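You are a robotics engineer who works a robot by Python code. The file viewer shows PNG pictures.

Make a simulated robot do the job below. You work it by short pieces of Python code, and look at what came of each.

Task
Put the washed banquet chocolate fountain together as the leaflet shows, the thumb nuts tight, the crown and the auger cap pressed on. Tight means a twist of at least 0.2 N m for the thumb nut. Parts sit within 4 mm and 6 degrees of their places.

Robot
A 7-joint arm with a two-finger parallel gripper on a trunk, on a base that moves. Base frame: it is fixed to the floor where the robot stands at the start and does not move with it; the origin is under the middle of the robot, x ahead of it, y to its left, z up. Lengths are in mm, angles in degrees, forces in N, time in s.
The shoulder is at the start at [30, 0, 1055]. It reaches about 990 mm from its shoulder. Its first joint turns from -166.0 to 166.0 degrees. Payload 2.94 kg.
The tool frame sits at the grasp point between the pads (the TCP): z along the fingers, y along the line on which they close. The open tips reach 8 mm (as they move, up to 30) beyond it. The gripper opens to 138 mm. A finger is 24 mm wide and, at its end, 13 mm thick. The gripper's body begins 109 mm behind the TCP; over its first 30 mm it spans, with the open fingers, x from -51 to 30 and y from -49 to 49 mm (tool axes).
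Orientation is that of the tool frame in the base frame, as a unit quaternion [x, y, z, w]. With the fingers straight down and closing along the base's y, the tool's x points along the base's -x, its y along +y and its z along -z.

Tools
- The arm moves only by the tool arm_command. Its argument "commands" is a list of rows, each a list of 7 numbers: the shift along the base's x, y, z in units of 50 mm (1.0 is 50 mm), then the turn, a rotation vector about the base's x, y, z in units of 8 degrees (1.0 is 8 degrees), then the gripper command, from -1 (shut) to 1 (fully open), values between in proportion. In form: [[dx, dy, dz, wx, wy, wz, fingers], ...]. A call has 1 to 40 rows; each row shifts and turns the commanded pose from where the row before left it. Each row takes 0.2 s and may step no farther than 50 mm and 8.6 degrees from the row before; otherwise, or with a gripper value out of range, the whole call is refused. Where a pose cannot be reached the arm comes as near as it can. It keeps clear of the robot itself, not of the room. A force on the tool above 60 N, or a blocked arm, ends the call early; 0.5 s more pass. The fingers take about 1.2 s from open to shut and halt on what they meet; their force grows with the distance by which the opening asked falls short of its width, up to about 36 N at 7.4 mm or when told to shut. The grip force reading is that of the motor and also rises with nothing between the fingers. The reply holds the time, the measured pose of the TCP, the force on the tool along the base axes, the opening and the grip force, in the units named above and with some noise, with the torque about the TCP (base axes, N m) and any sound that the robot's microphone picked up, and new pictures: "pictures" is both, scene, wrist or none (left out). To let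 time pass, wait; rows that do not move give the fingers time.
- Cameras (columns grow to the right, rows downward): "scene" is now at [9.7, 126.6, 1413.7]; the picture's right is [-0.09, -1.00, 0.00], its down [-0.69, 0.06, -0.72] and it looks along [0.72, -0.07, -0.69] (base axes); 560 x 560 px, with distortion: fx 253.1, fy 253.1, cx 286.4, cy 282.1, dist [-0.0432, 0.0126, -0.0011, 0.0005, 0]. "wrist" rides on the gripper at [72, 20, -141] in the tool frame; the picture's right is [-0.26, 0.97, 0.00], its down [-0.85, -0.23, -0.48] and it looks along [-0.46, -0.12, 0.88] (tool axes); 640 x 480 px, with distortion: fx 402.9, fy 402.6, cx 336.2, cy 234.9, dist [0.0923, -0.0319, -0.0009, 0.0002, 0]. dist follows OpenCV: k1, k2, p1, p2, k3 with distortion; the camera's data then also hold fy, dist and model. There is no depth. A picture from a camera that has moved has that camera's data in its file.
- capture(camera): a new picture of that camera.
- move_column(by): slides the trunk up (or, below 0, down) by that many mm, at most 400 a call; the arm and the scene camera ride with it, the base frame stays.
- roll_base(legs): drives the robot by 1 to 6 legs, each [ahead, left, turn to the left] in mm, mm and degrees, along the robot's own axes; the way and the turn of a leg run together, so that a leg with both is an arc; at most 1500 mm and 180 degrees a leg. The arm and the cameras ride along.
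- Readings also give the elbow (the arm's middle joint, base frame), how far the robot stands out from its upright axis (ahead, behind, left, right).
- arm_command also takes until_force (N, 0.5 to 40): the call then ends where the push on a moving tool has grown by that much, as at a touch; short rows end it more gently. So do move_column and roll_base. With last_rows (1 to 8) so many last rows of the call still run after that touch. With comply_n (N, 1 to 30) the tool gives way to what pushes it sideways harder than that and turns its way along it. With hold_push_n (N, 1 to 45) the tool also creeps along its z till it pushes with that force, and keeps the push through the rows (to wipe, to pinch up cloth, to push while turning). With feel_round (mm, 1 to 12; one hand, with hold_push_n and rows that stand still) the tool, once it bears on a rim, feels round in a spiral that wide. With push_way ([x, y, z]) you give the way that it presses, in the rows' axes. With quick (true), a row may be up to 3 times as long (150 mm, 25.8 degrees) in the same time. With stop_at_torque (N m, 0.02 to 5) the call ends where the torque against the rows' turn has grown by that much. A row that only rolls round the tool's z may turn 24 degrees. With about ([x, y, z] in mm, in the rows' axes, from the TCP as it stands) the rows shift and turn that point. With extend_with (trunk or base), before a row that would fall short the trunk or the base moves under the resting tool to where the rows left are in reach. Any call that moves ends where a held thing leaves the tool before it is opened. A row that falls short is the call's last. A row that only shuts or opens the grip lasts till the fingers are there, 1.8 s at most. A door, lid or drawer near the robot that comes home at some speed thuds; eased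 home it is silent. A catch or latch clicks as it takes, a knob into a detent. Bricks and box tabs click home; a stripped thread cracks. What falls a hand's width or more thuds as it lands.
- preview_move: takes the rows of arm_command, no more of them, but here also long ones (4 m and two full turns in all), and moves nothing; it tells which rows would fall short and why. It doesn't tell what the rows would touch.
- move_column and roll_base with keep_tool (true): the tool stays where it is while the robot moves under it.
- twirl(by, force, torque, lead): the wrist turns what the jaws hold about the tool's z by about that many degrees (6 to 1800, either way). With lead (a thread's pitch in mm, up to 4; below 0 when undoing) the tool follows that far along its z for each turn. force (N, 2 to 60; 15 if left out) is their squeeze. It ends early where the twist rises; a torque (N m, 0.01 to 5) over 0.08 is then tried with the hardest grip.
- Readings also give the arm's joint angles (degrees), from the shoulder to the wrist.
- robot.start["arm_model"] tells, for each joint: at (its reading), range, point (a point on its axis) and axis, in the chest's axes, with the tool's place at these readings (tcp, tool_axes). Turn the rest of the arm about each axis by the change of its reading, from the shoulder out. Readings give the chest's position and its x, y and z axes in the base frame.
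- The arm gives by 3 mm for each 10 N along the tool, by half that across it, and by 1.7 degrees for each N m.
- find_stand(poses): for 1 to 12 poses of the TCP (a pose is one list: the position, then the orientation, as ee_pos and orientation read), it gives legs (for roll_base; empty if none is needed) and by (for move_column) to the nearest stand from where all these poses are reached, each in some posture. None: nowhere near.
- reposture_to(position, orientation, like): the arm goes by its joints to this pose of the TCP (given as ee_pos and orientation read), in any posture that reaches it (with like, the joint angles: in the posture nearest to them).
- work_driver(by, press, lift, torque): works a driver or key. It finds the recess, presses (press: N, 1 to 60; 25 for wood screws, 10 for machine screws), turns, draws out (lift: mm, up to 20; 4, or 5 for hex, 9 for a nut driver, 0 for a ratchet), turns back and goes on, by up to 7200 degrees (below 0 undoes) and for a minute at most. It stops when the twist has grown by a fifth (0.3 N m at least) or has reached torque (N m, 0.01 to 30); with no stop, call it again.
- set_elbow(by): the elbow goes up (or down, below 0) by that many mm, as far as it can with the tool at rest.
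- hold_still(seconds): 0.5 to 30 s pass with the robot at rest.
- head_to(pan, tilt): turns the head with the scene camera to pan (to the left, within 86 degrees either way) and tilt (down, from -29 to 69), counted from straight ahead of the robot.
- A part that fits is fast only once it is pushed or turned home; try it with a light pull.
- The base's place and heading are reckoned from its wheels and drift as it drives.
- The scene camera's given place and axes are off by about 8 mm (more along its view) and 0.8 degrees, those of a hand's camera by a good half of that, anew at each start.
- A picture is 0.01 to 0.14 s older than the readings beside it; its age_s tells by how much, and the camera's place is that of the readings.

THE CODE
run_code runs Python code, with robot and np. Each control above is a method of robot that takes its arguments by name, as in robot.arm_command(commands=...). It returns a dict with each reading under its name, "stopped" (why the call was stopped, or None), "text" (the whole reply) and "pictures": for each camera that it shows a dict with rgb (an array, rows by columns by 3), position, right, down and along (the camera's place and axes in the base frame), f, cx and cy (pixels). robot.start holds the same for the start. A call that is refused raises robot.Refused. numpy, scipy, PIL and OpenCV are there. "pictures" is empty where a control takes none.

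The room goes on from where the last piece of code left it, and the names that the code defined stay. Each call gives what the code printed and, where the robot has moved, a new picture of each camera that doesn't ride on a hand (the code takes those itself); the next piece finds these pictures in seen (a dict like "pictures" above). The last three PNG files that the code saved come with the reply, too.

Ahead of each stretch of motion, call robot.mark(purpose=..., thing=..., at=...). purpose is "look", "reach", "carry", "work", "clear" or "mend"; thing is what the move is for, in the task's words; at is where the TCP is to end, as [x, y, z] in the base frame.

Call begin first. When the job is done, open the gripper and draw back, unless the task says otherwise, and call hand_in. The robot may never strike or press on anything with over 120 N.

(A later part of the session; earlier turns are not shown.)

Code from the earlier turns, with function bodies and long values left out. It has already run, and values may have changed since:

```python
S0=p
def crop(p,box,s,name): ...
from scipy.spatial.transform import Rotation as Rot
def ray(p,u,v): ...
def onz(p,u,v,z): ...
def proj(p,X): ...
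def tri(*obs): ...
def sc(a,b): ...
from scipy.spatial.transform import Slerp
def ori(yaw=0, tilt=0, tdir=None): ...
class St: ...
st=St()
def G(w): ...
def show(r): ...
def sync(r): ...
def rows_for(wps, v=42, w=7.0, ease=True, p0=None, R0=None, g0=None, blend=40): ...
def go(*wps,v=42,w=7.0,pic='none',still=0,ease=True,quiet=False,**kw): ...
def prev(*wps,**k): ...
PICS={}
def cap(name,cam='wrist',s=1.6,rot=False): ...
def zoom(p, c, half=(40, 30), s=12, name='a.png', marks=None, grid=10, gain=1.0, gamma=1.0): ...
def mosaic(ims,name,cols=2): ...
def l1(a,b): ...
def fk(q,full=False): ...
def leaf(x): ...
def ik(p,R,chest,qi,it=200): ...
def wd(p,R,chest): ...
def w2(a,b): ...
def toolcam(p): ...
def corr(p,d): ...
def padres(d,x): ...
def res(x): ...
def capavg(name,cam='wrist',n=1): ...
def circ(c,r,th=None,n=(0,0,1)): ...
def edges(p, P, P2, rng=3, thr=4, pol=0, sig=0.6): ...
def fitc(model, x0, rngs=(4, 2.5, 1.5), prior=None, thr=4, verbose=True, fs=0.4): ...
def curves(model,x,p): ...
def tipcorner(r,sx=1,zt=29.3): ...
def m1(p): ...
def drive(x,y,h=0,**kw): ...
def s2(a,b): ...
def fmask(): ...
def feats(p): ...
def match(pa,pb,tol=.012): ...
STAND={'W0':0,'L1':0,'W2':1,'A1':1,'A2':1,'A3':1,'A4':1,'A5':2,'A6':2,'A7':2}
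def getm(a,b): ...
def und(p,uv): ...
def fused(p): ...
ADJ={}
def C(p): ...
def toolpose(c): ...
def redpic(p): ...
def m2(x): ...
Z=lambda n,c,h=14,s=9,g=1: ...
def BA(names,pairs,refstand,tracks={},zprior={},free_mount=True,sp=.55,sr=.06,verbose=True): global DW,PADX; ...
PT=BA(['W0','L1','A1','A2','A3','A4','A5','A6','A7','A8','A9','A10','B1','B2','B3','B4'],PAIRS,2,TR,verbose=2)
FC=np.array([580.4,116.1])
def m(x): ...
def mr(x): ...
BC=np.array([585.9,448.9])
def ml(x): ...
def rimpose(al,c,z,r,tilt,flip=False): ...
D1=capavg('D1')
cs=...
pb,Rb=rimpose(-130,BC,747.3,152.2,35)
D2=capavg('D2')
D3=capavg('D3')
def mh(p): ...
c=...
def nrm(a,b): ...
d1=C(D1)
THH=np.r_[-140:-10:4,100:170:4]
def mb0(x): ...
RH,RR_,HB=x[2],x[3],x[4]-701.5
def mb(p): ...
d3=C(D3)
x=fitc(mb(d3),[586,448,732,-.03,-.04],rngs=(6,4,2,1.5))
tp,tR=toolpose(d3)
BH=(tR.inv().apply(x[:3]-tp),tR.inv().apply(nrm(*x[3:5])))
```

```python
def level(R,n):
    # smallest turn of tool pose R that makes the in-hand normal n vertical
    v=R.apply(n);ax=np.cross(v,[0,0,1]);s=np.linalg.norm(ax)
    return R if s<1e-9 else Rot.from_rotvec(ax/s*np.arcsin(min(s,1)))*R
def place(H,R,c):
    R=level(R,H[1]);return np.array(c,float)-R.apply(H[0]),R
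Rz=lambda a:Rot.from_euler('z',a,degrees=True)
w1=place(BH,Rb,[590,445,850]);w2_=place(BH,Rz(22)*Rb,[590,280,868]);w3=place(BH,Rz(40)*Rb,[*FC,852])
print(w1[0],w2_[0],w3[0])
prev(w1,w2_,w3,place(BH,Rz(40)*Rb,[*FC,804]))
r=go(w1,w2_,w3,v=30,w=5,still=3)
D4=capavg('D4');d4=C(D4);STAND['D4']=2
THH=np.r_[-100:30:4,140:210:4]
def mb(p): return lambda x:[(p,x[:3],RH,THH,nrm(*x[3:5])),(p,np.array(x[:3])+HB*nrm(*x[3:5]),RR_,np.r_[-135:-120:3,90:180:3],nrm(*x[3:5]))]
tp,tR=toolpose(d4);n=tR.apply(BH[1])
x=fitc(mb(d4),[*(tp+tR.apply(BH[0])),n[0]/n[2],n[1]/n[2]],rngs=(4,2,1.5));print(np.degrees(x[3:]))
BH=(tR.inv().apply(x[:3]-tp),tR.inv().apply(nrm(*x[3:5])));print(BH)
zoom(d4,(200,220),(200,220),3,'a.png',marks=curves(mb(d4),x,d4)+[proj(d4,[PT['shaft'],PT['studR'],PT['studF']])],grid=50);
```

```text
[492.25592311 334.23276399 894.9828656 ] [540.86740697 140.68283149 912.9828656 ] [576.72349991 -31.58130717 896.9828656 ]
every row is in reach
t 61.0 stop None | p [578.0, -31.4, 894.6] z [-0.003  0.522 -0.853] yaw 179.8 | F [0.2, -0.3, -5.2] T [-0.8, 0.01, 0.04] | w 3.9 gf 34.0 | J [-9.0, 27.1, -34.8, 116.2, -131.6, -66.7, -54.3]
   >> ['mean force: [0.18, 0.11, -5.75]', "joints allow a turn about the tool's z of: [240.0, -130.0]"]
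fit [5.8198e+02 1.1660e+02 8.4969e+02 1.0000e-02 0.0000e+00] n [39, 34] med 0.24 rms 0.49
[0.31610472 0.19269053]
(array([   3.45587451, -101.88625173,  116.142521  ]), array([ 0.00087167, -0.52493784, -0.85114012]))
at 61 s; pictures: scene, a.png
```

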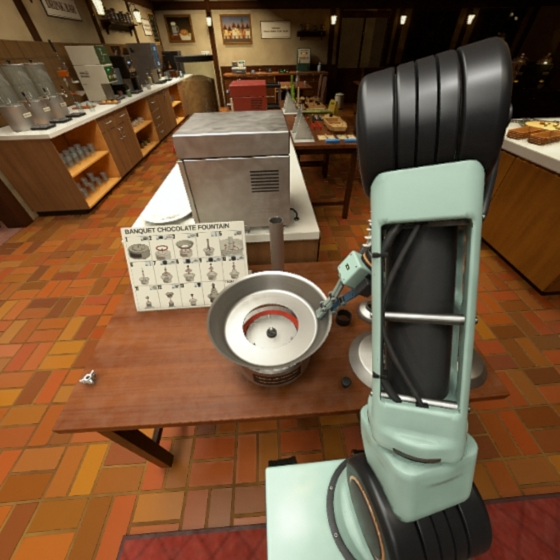

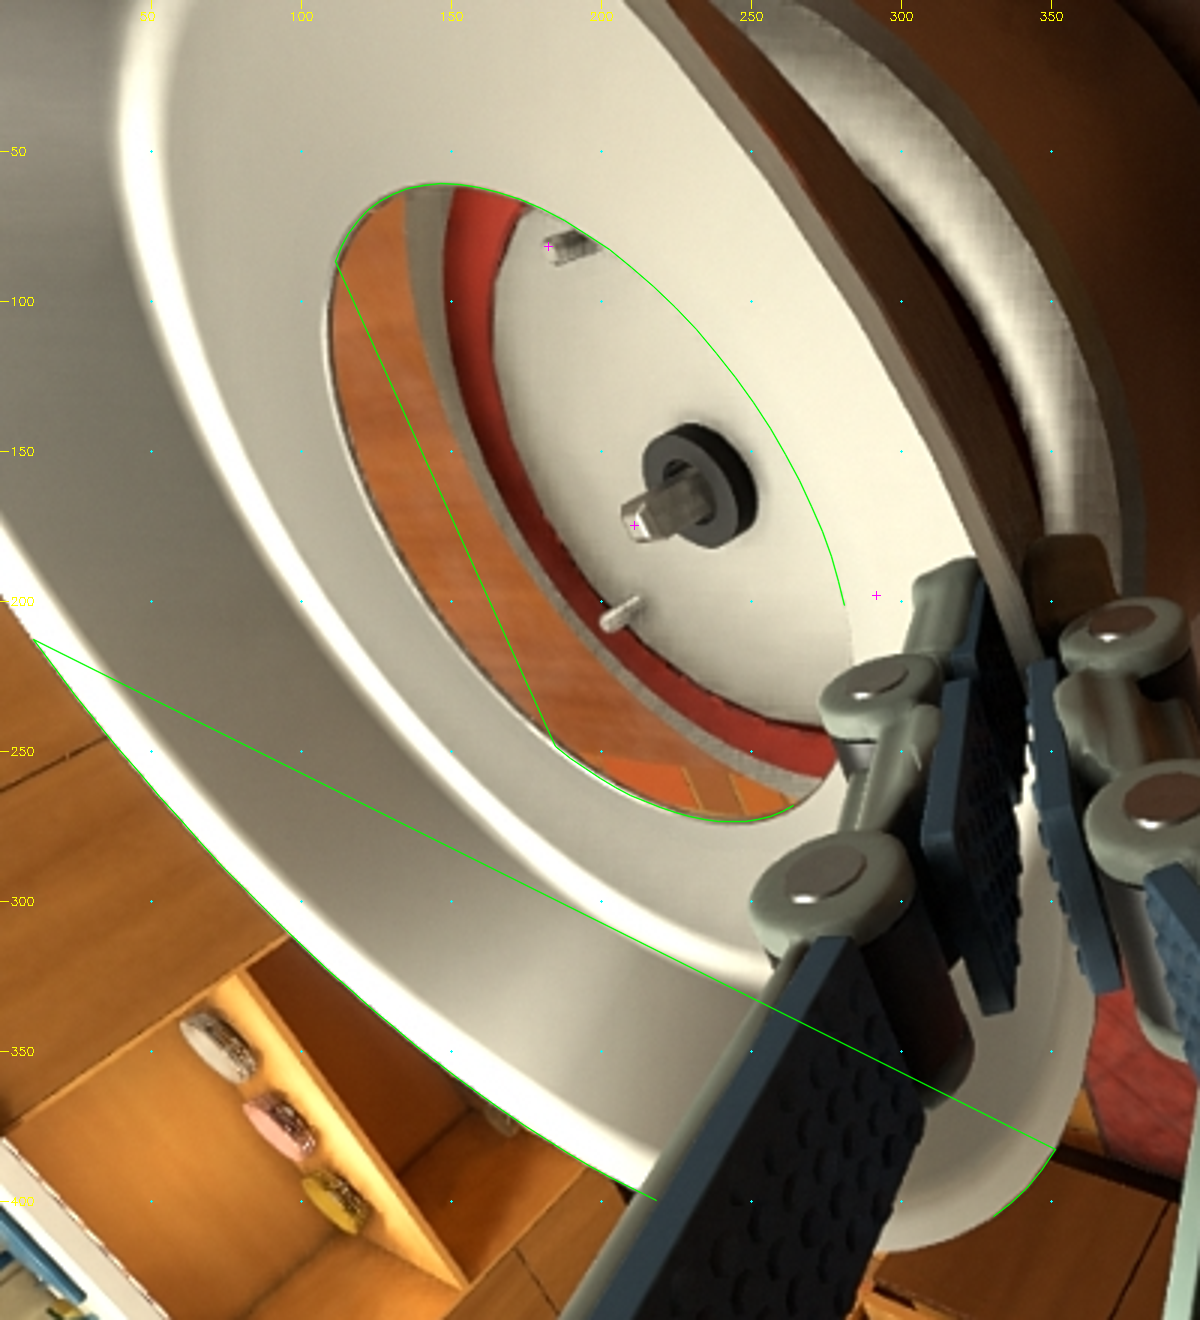

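```python
p0=st.p.copy()
go((p0+[-1.5,-0.5,-38],),v=14,still=2)
D5=capavg('D5');d5=C(D5);STAND['D5']=2
tp,tR=toolpose(d5);n=tR.apply(BH[1])
x=fitc(mb(d5),[*(tp+tR.apply(BH[0])),n[0]/n[2],n[1]/n[2]],rngs=(2,1.5));print(np.degrees(x[3:]),tp+tR.apply(BH[0]))
SL=np.array([545.7,165.1,820.4])
zoom(d5,(200,170),(110,125),5,'a.png',marks=[proj(d5,[PT['shaft'],PT['studR'],PT['studF'],SL])],grid=20);
```

```text
t 62.4 stop None | p [577.3, -33.0, 857.7] z [-0.001  0.522 -0.853] yaw 179.7 | F [-0.1, 0.6, -5.4] T [-0.79, 0.0, 0.01] | w 3.9 gf 33.9 | J [-7.1, 31.5, -32.7, 117.5, -127.7, -63.4, -59.2]
   >> ['mean force: [-0.05, 0.48, -5.88]', "joints allow a turn about the tool's z of: [240.0, -120.0]"]
fit [5.8146e+02 1.1528e+02 8.1268e+02 1.0000e-02 0.0000e+00] n [38, 34] med 0.25 rms 0.5
[0.31860835 0.13866771] [581.49748574 115.21730824 812.90016877]
at 62 s; pictures: scene, a.png
```

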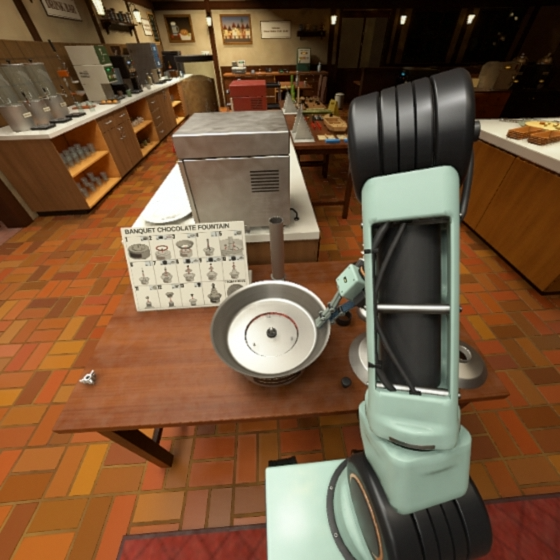

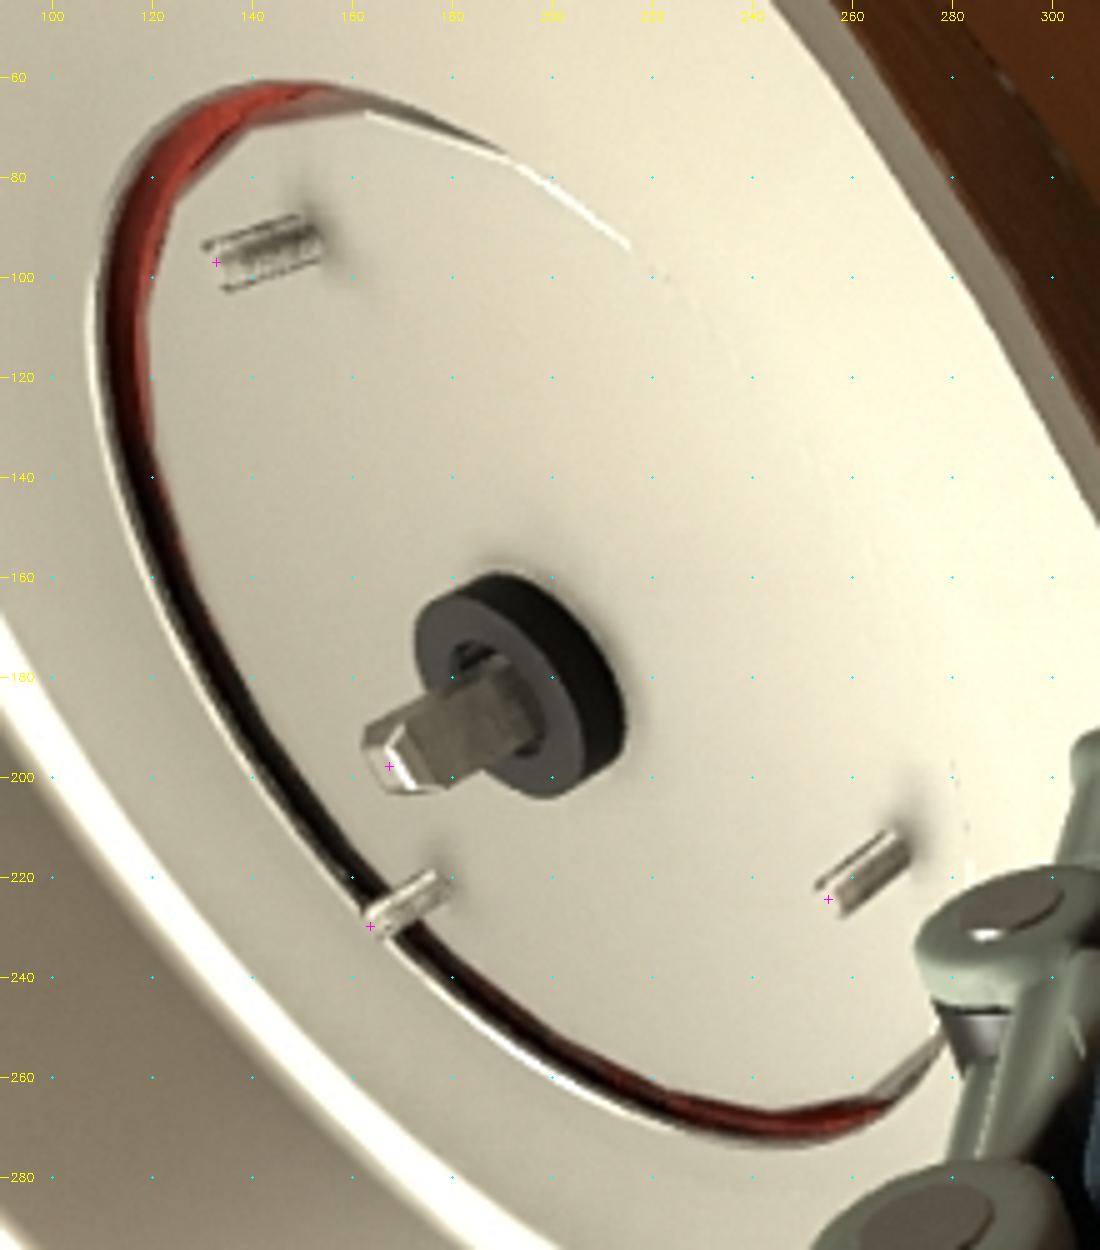

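```python
p0=st.p.copy()
r=go((p0+[-1.0,0.8,-2],),(p0+[-1.0,0.8,-14],),v=2,ease=False,until_force=5)
D6=capavg('D6');d6=C(D6);tp,tR=toolpose(d6);print(tp+tR.apply(BH[0]),tR.apply(BH[1]))
zoom(d6,(200,170),(110,125),5,'a.png',grid=20);
```

```text
t 64.2 stop stopped in row 6: the force on the tool changed by as much as was asked; the commanded pose now lies on the row's line, as far along as the tool got | p [576.7, -30.9, 852.5] z [-0.001  0.524 -0.852] yaw 179.8 | F [-0.3, 0.5, -4.3] T [-0.73, -0.03, 0.02] | w 3.9 gf 33.5 | J [-6.8, 32.1, -32.3, 117.8, -127.1, -63.0, -60.1]
   >> ["joints allow a turn about the tool's z of: [240.0, -120.0]", "stopped in row 6: the force on the tool changed by as much as was asked; the commanded pose now lies on the row's line, as far along as the tool got"]
[580.68380576 117.46149666 807.86207757] [0.00354962 0.00161397 0.9999924 ]
at 64 s; pictures: scene, a.png
```

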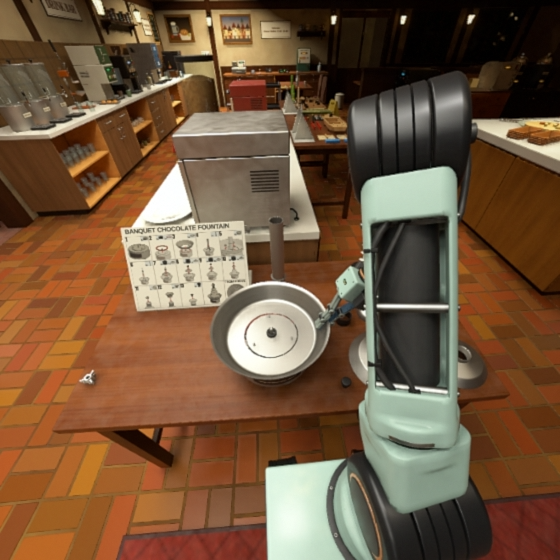

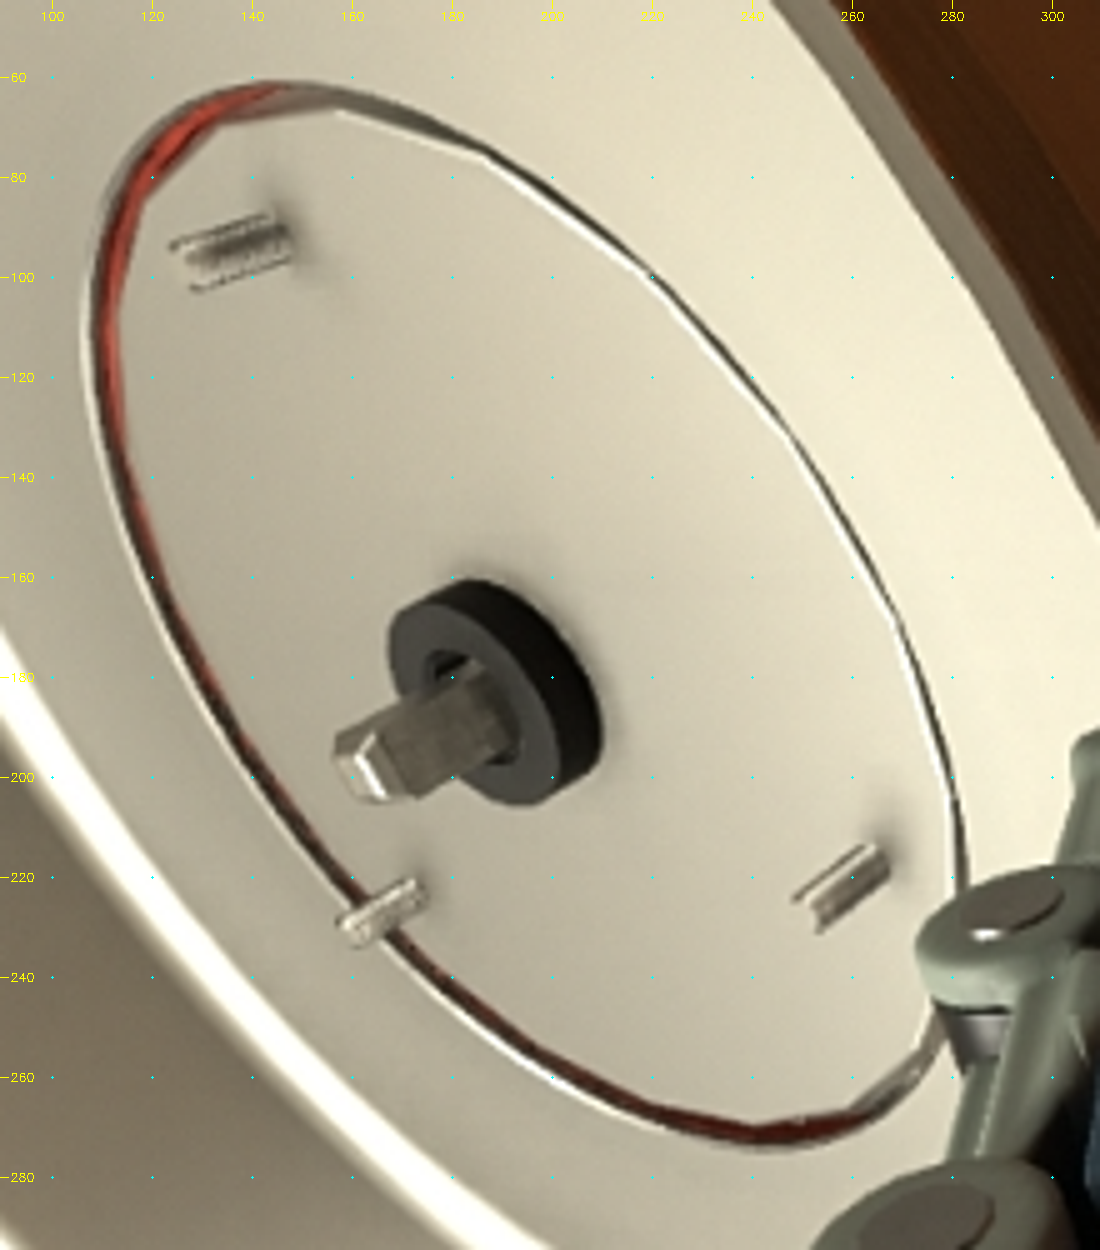

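```python
r=go((st.p+[0,-0.3,-2],),v=2,ease=False,still=2)
robot.mark(purpose='clear',thing='bowl',at=[577,-65,910])
zb=st.R.as_matrix()[:,2]
go((None,None,24),still=1)
go((st.p-62*zb,None,40),v=22,still=1)
D7=capavg('D7');d7=C(D7);STAND['D7']=2
x=fitc(mb(d7),[*FC,805.5,0,0],rngs=(4,2,1.5));print(np.degrees(x[3:]))
zoom(d7,(220,190),(130,140),4,'a.png',grid=20,marks=[proj(d7,[PT['shaft'],PT['studR'],PT['studF'],SL])]);
```

```text
t 65.0 stop None | p [576.4, -32.4, 852.2] z [-0.001  0.531 -0.848] yaw 179.8 | F [-0.6, -0.5, 0.3] T [-0.47, -0.01, 0.0] | w 3.5 gf 33.9 | J [-6.4, 32.4, -32.2, 117.7, -126.8, -63.3, -60.5]
   >> ['mean force: [0.14, 0.44, -0.63]', "joints allow a turn about the tool's z of: [240.0, -120.0]"]
t 66.8 stop None | p [576.4, -32.1, 853.8] z [ 0.001  0.538 -0.843] yaw 179.9 | F [-1.4, -0.8, 0.7] T [-0.01, 0.03, 0.0] | w 23.9 gf 0.0 | J [-5.8, 32.6, -31.9, 117.6, -126.5, -63.7, -61.2]
   >> ['mean force: [0.05, -0.02, -0.31]', "joints allow a turn about the tool's z of: [240.0, -120.0]"]
t 68.6 stop None | p [574.7, -65.4, 904.8] z [-0.003  0.524 -0.852] yaw 179.7 | F [0.4, 0.8, 0.9] T [-0.01, 0.01, 0.01] | w 40.4 gf 0.1 | J [-5.3, 27.5, -35.7, 114.1, -133.7, -69.8, -56.0]
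   >> ["joints allow a turn about the tool's z of: [250.0, -130.0]"]
fit [580.7  115.94 807.76  -0.    -0.  ] n [47, 31] med 0.2 rms 0.39
[-0.06574373 -0.13288119]
at 69 s; pictures: scene, a.png
```

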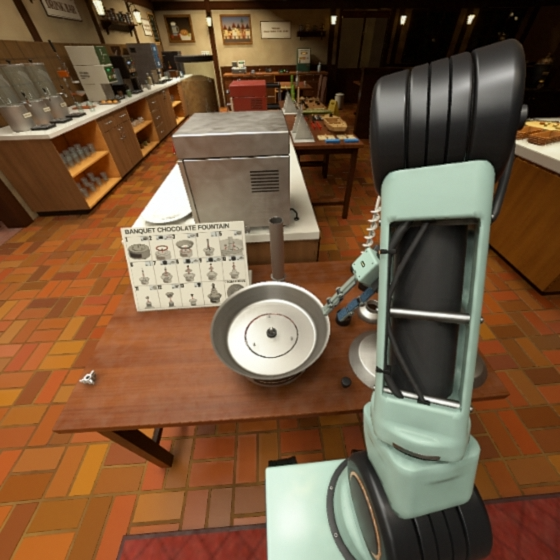

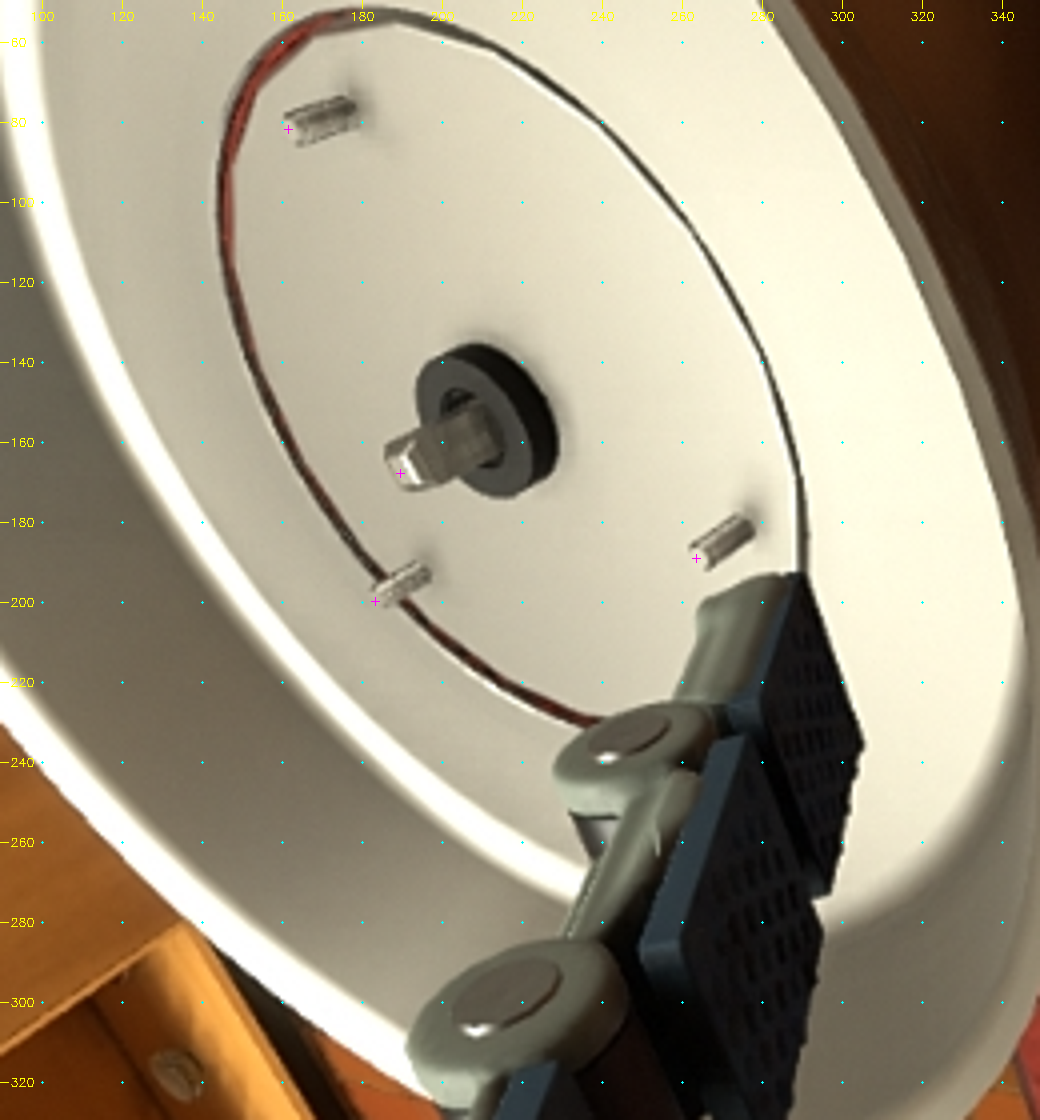

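```python
hs=np.array([PT[k] for k in('holeL','holeR','holeB')])
b1,b3=ADJ['B1'],ADJ['B3']
hs[2]=(onz(b1,388.9,385.9,704.1)+onz(b3,393.4,405.6,704.1))/2
TC=hs.mean(0)[:2];print(hs,TC,np.linalg.norm(hs[:,:2]-TC,axis=1),np.degrees(np.arctan2(*(hs[:,:2]-TC).T[::-1]))%120)
a6,a7,a10=ADJ['A6'],ADJ['A7'],ADJ['A10']
cs=lambda p:[proj(p,circ([*TC,z],r)) for z,r in((708,22),(775,22),(775,27),(900,22))]
mosaic([zoom(p,proj(p,[*TC,750])[0],(55,75),6,None,marks=cs(p),gamma=.7) for p in(a7,a10)],'a.png')
S4=capavg('S4','scene')
for p,uv in((S0,sc(698,172)),(S4,(276.5,219.5))):
    o,d=ray(p,*uv);t=((TC-o[:2])@d[:2])/(d[:2]@d[:2]);print(o+t*d)
zoom(S4,(277,250),(40,50),9,'b.png',marks=[proj(S4,circ([*TC,z],22)) for z in(708,1010)]);
```

```text
[[827.34204432 134.86185067 704.05366253]
 [822.79254396  30.9796077  704.12370628]
 [915.14707708  78.97753204 704.1       ]] [855.09388845  81.60633014] [60.05260461 60.05365835 60.11069825] [117.52435193 117.46092151 117.49350627]
[ 854.57337761   73.3481112  1014.53815578]
[ 854.41253695   66.00279012 1016.16480069]
at 69 s; pictures: a.png, b.png
```

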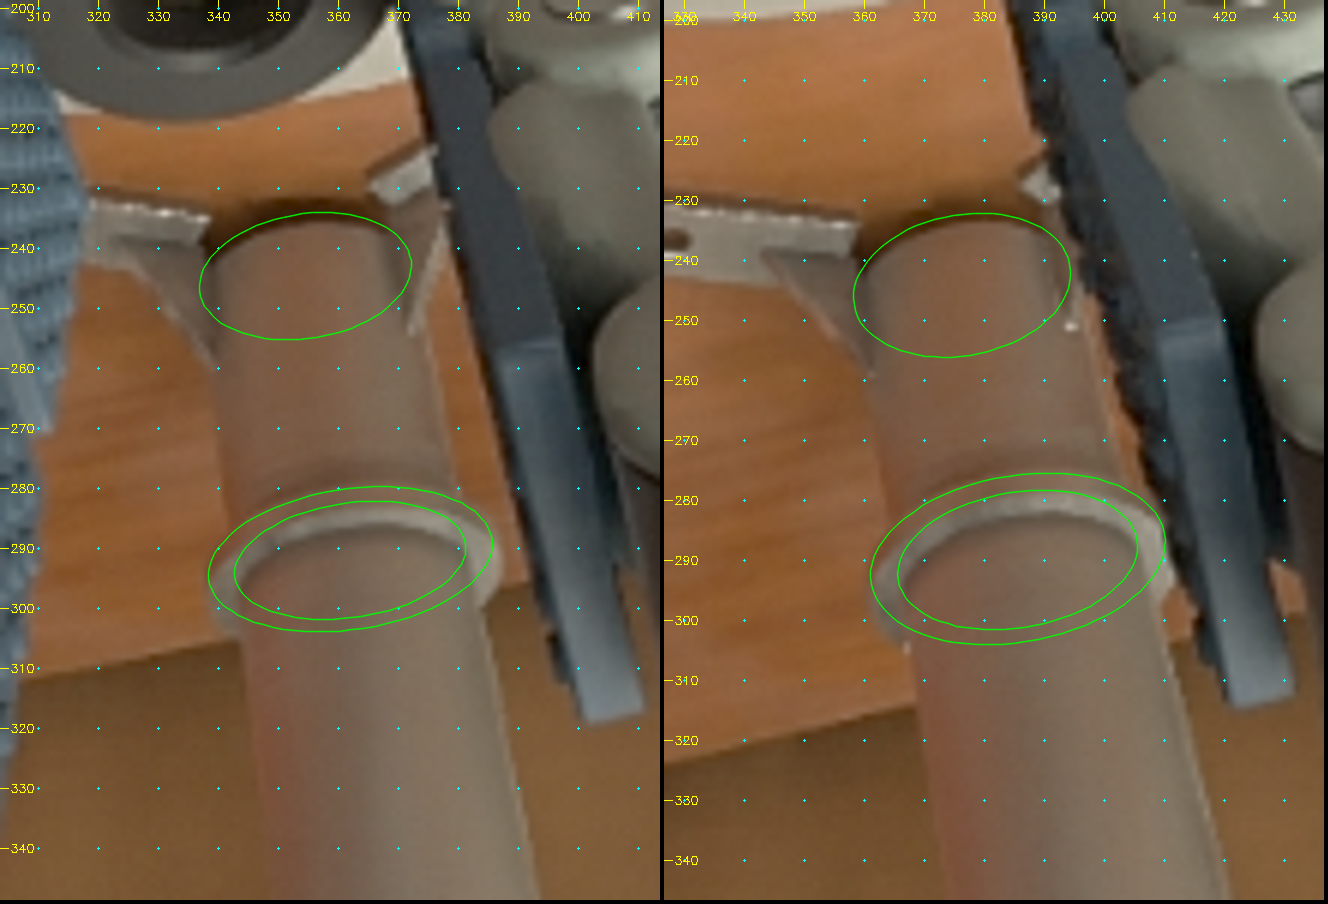

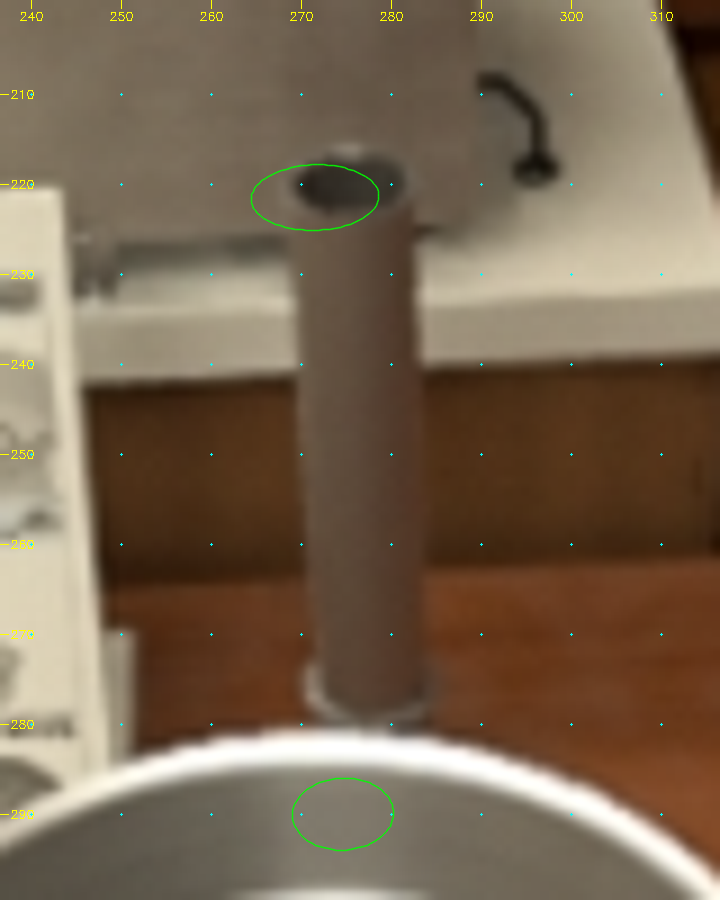

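```python
def top(h,t): return ori(h+180,t,h)
Rt=top(57.5,50);zt=Rt.as_matrix()[:,2];gt=np.array([*TC,832])-14*zt
Rt2=top(65.3,50);gt2=np.array([*FC,832+108])-14*Rt2.as_matrix()[:,2]
prev(([700,-50,930],Slerp([0,1],Rot.concatenate([st.R,Rt]))(.55)),(gt-90*zt,Rt),(gt,Rt),(gt+[0,0,180],Rt),(gt2+[0,0,60],Rt2),(gt2,Rt2))
robot.mark(purpose='reach',thing='cylinder',at=gt.round(1).tolist())
go(([700,-50,930],Slerp([0,1],Rot.concatenate([st.R,Rt]))(.55),60),(gt-85*zt,Rt,66),still=2)
E1=capavg('E1');e1=C(E1);STAND['E1']=2;print(toolpose(e1)[0],st.p)
zoom(e1,(320,240),(320,240),2,'w.png',marks=[proj(e1,hs),proj(e1,circ([*TC,780],27)),proj(e1,circ([*TC,780],22))],grid=0);
```

```text
every row is in reach
t 71.6 stop None | p [812.7, 19.3, 895.4] z [ 0.407  0.642 -0.65 ] yaw -122.5 | F [1.1, 0.4, 0.4] T [0.05, -0.02, 0.0] | w 66.0 gf 0.0 | J [3.5, 43.2, -14.5, 93.0, -103.0, -57.4, -123.1]
   >> ['mean force: [0.22, -0.15, 0.24]', "joints allow a turn about the tool's z of: [290.0, -50.0]"]
[811.88419508  19.20516487 896.49738934] [814.34594591  17.64487242 895.63597336]
at 72 s; pictures: scene, w.png
```

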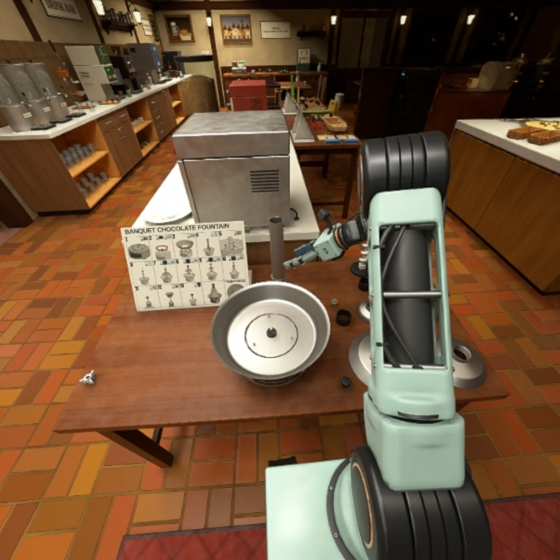

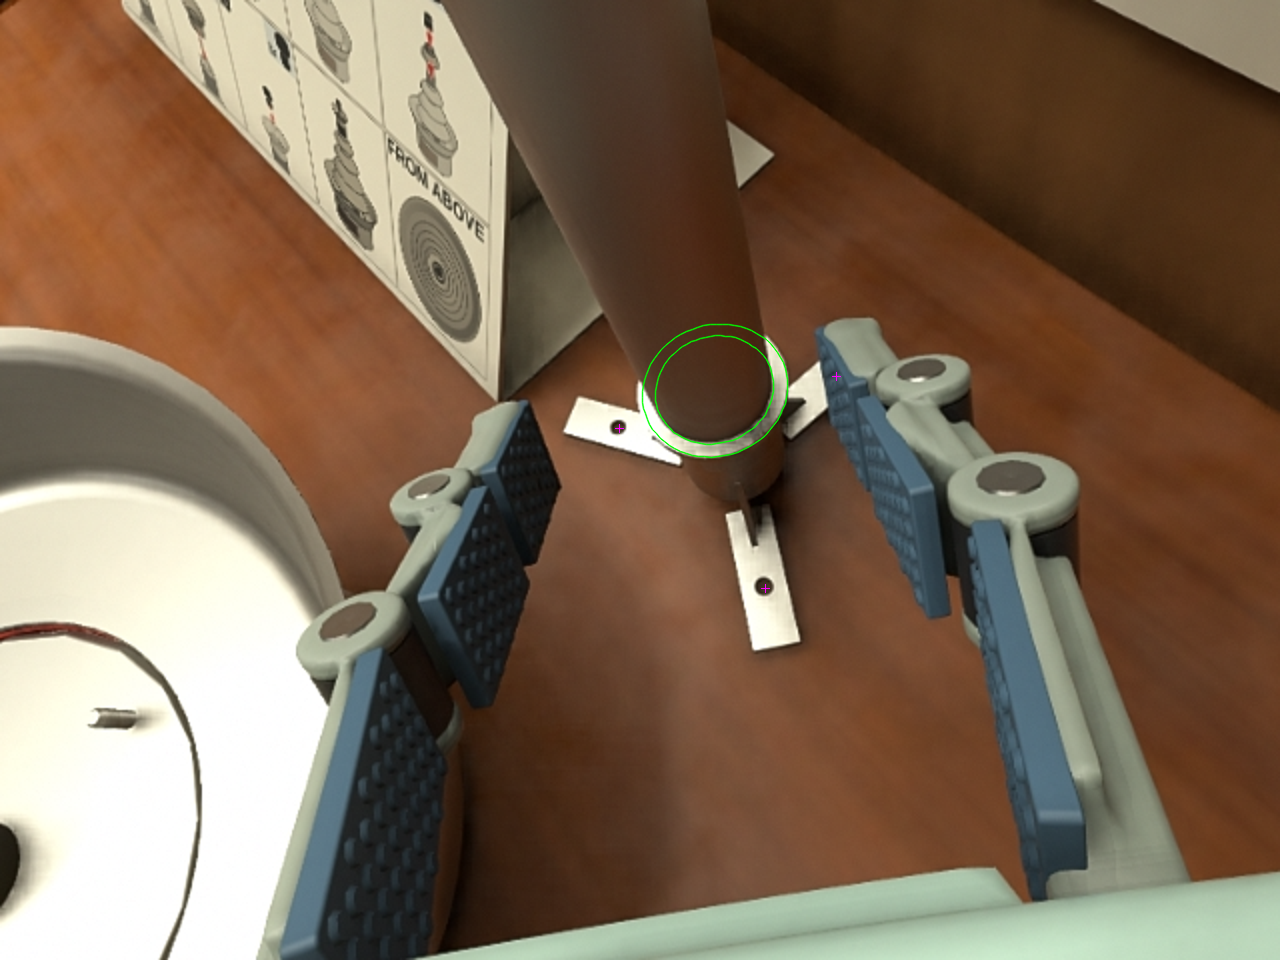

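```python
def rebase(c):
    st.p,st.R=toolpose(c)
def look(name,rb=True):
    p=capavg(name);c=C(p);STAND[name]=CUR
    if rb: rebase(c)
    return c
CUR=2
rebase(e1)
go((gt,Rt,56),v=25,still=1)
e2=look('E2');print(st.p,gt)
r=go((None,None,'shut'),still=1)
e3=look('E3',False)
if 39<r['gripper_width']<46:
    robot.mark(purpose='carry',thing='cylinder',at=gt2.round(1).tolist())
    go((st.p+[0,0,40],),v=14,still=2)
    e4=look('E4')
mosaic([zoom(p,(330,250),(160,150),2,None,marks=[proj(p,hs+[0,0,dz])],grid=20) for p,dz in((e2,0),(e3,0),(e4,40))],'w.png')
```

```text
t 73.2 stop None | p [851.1, 72.9, 841.2] z [ 0.409  0.653 -0.638] yaw -122.3 | F [-0.3, -0.6, 0.2] T [-0.02, 0.0, 0.02] | w 56.8 gf 0.1 | J [0.7, 52.5, -11.0, 85.3, -98.5, -52.7, -123.3]
   >> ["joints allow a turn about the tool's z of: [290.0, -50.0]"]
[850.63167186  72.62054764 841.67710005] [849.33155314  72.56127551 840.99902654]
t 74.3 stop None | p [851.2, 72.9, 841.2] z [ 0.411  0.652 -0.638] yaw -122.5 | F [0.0, 0.8, 0.2] T [-0.05, 0.08, 0.09] | w 44.9 gf 35.6 | J [0.7, 52.4, -10.9, 85.5, -98.3, -52.5, -123.3]
   >> ['mean force: [-1.03, 0.74, -0.05]', "joints allow a turn about the tool's z of: [290.0, -50.0]"]
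t 75.8 stop None | p [851.6, 73.1, 881.2] z [ 0.41   0.651 -0.639] yaw -122.5 | F [-0.5, 1.3, -7.0] T [-0.05, 0.04, -0.02] | w 44.9 gf 35.3 | J [-0.3, 48.2, -12.3, 86.1, -101.1, -53.7, -118.7]
   >> ['mean force: [0.26, 0.45, -6.76]', "joints allow a turn about the tool's z of: [290.0, -50.0]"]
at 76 s; pictures: scene, w.png
```

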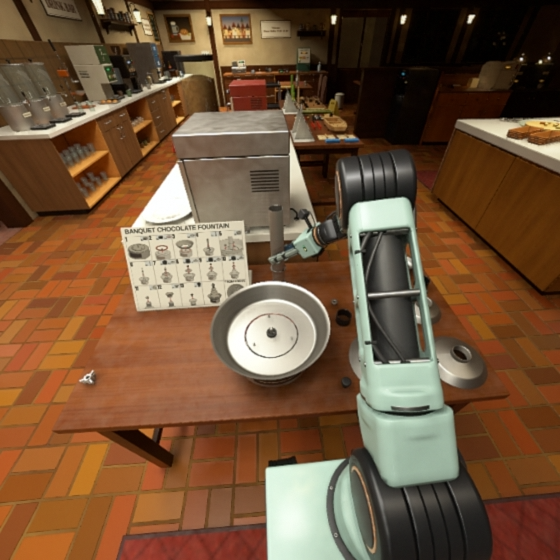

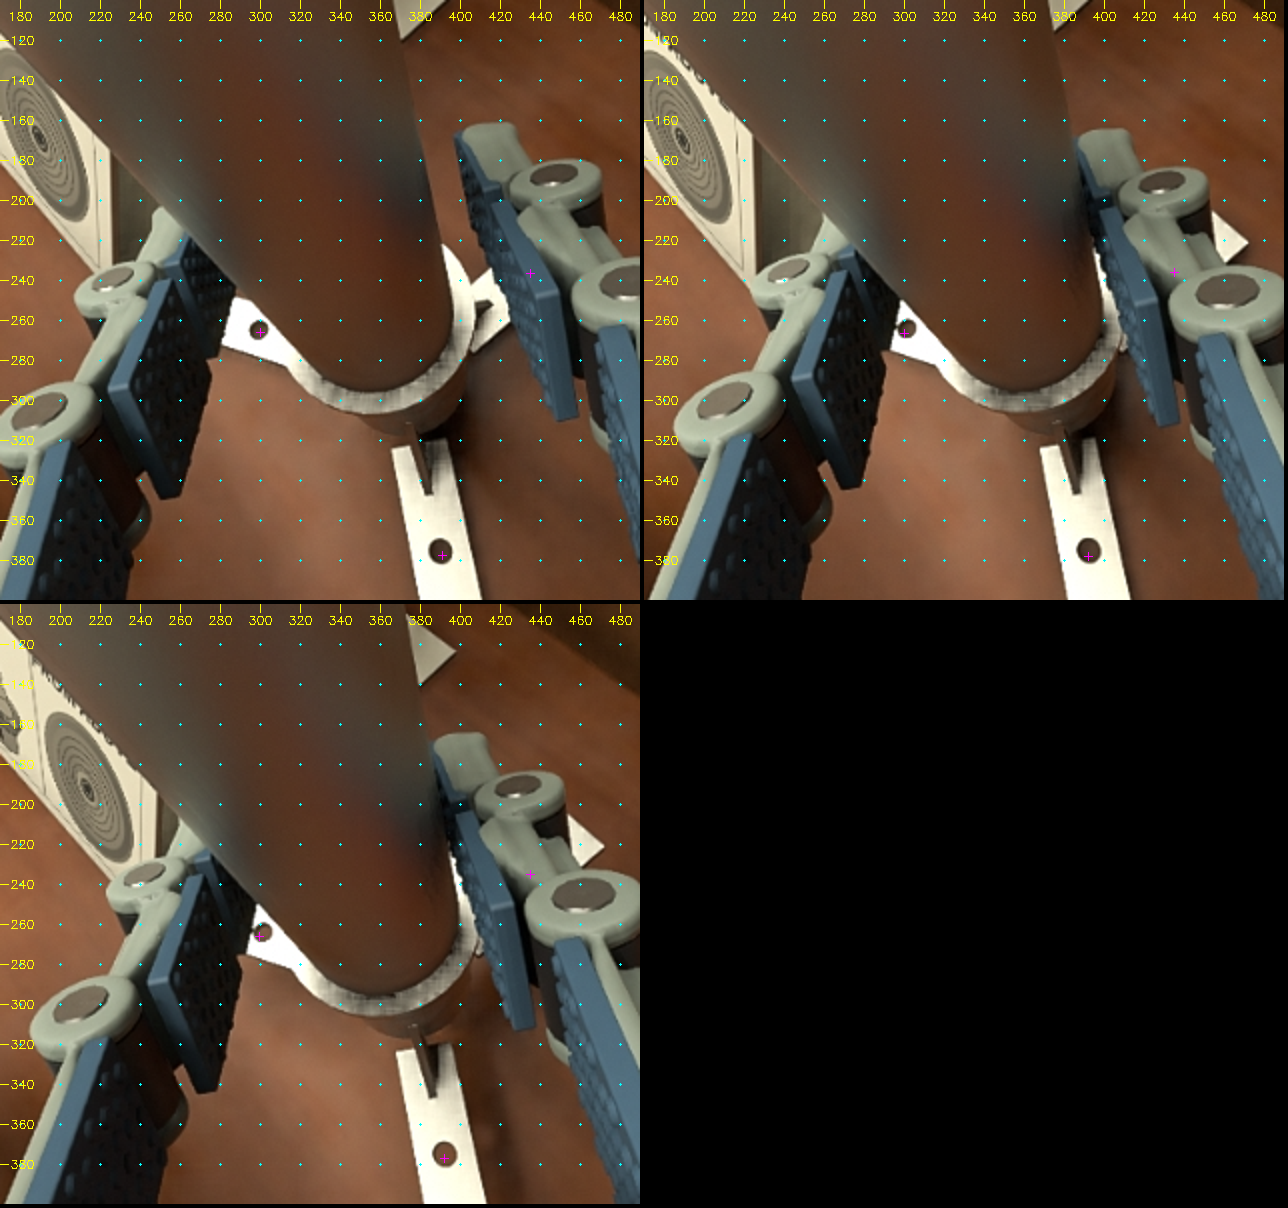

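```python
def holefit(p,c0,z,r0=3.5,rngs=(4,2.5,1.5),n=None,verbose=False):
    x=fitc(lambda x:[(p,[x[0],x[1],z],x[2],np.r_[0:360:15],n)],[c0[0],c0[1],r0],rngs=rngs,verbose=verbose,thr=8)
    return np.array([x[0],x[1],z]),x[2]
tp3,tR3=toolpose(e3)
HL=[]
for k,uv in((0,(301,264)),(1,(392,375))):
    c,rr=holefit(e3,onz(e3,*uv,704.1),704.1);print(c,rr);HL.append(c)
HL=np.array(HL);d=HL[0]-HL[1];print(np.linalg.norm(d))
cen=HL.mean(0)+np.array([d[1],-d[0],0])/np.linalg.norm(d)*30.03;print(cen)
TUH=(tR3.inv().apply(cen-tp3),tR3.inv().apply([0,0,1]));HLH=tR3.inv().apply(HL-tp3)
azd=np.degrees(np.arctan2(d[1],d[0]));SR=PT['studR'];SF=PT['studF'];ds=SL-SR;azs=np.degrees(np.arctan2(ds[1],ds[0]));print(azd,azs)
Rt2=Rz(azs-azd)*tR3
wa=place(TUH,tR3,[845,80,895]);wb=place(TUH,Rt2,[680,105,905]);wc=place(TUH,Rt2,[590,115,890]);wd_=place(TUH,Rt2,[*FC,838])
go(wa,wb,wc,wd_,v=32,still=2)
e5=look('E5')
print(st.p+st.R.apply(TUH[0]),st.R.apply(TUH[1]))
zoom(e5,(340,310),(100,100),6,'w.png',marks=[proj(e5,[SR,SL]),proj(e5,st.p+st.R.apply(HLH))],grid=10,gamma=1.5);
```

```text
[829.51973608 135.51770769 704.1       ] 3.722545316389735
[824.26466287  32.04911679 704.1       ] 3.925847226061152
103.60195508110642
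[856.88354261  82.2601799  704.1       ]
87.09249908532801 95.51779795846261
t 79.8 stop None | p [575.9, 106.3, 976.3] z [ 0.317  0.7   -0.64 ] yaw -114.2 | F [-0.8, -0.2, -6.4] T [-0.09, 0.03, -0.01] | w 44.9 gf 35.5 | J [-3.9, 7.1, -15.0, 135.8, -106.6, -53.2, -132.2]
   >> ['mean force: [0.15, -0.2, -6.97]', "joints allow a turn about the tool's z of: [300.0, -40.0]"]
[581.39800025 115.29445853 839.21598063] [-0.00694087  0.00691823  0.99995198]
at 80 s; pictures: scene, w.png
```

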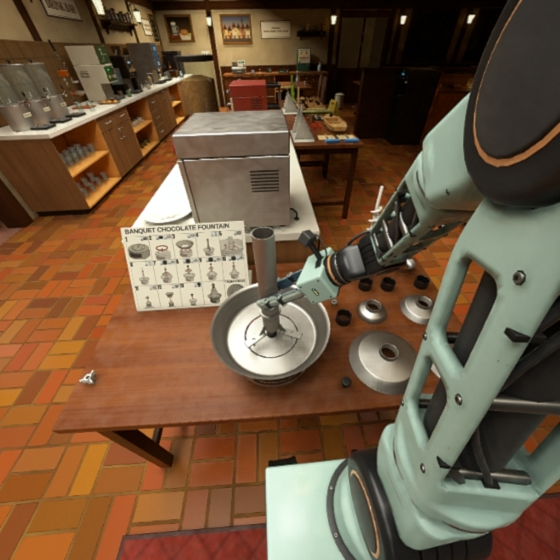

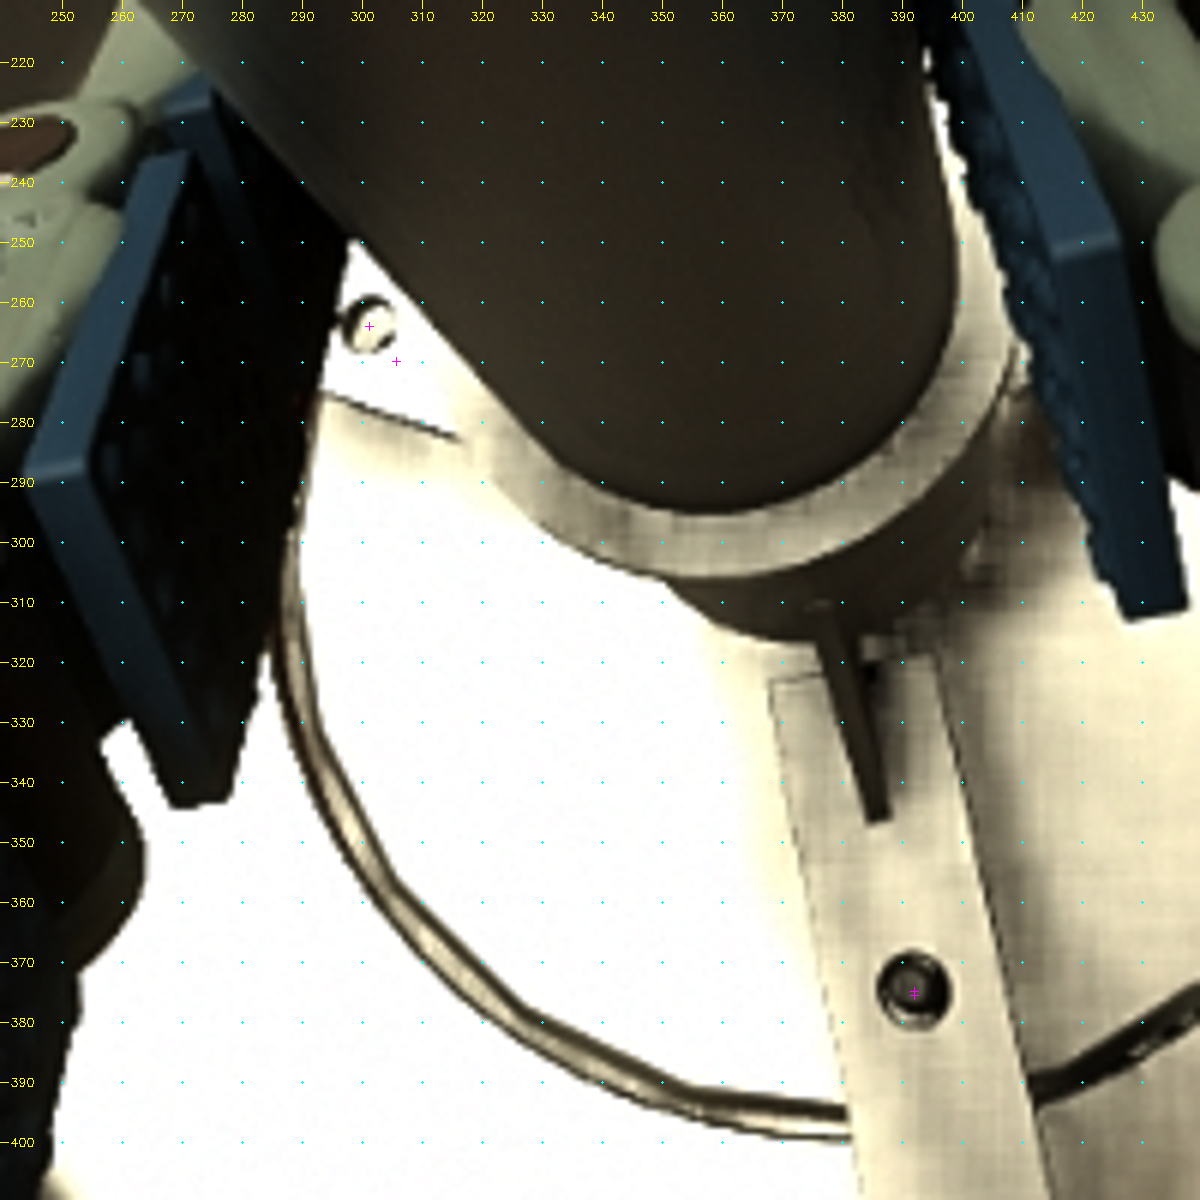

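```python
H=st.p+st.R.apply(HLH);print(H,H[:,:2]-np.array([SL,SR])[:,:2])
d=H[0]-H[1];da=azs-np.degrees(np.arctan2(d[1],d[0]));print(da)
w=place(TUH,Rz(da)*st.R,[580.6,116.0,826.5])
go(w,v=5,still=2)
e6=look('E6');H=st.p+st.R.apply(HLH);print(H,H[:,:2]-np.array([SL,SR])[:,:2],st.R.apply(TUH[1]))
mosaic([zoom(e6,(302,265),(15,15),20,None,marks=[proj(e6,[SL])],grid=5,gamma=1.5),zoom(e6,(392,375),(15,15),20,None,marks=[proj(e6,[SR])],grid=5,gamma=.7)],'w.png')
```

```text
[[546.46865632 163.9231331  838.63708874]
 [556.55405609  60.81621693 839.42044469]] [[ 0.76865632 -1.1768669 ]
 [ 0.86336898 -0.86327312]]
-0.06881501265085888
t 81.2 stop None | p [575.7, 104.1, 963.0] z [ 0.311  0.709 -0.633] yaw -114.1 | F [0.0, -0.8, -5.9] T [-0.09, 0.05, 0.0] | w 44.9 gf 35.3 | J [-3.4, 9.6, -15.0, 136.1, -104.6, -53.8, -135.2]
   >> ['mean force: [0.12, -0.1, -6.58]', "joints allow a turn about the tool's z of: [300.0, -30.0]"]
[[545.08210072 164.8502825  825.71207545]
 [555.35332578  61.75997462 825.20665121]] [[-0.61789928 -0.2497175 ]
 [-0.33736133  0.08048457]] [ 5.31322075e-04 -4.84973718e-03  9.99988099e-01]
at 81 s; pictures: scene, w.png
```

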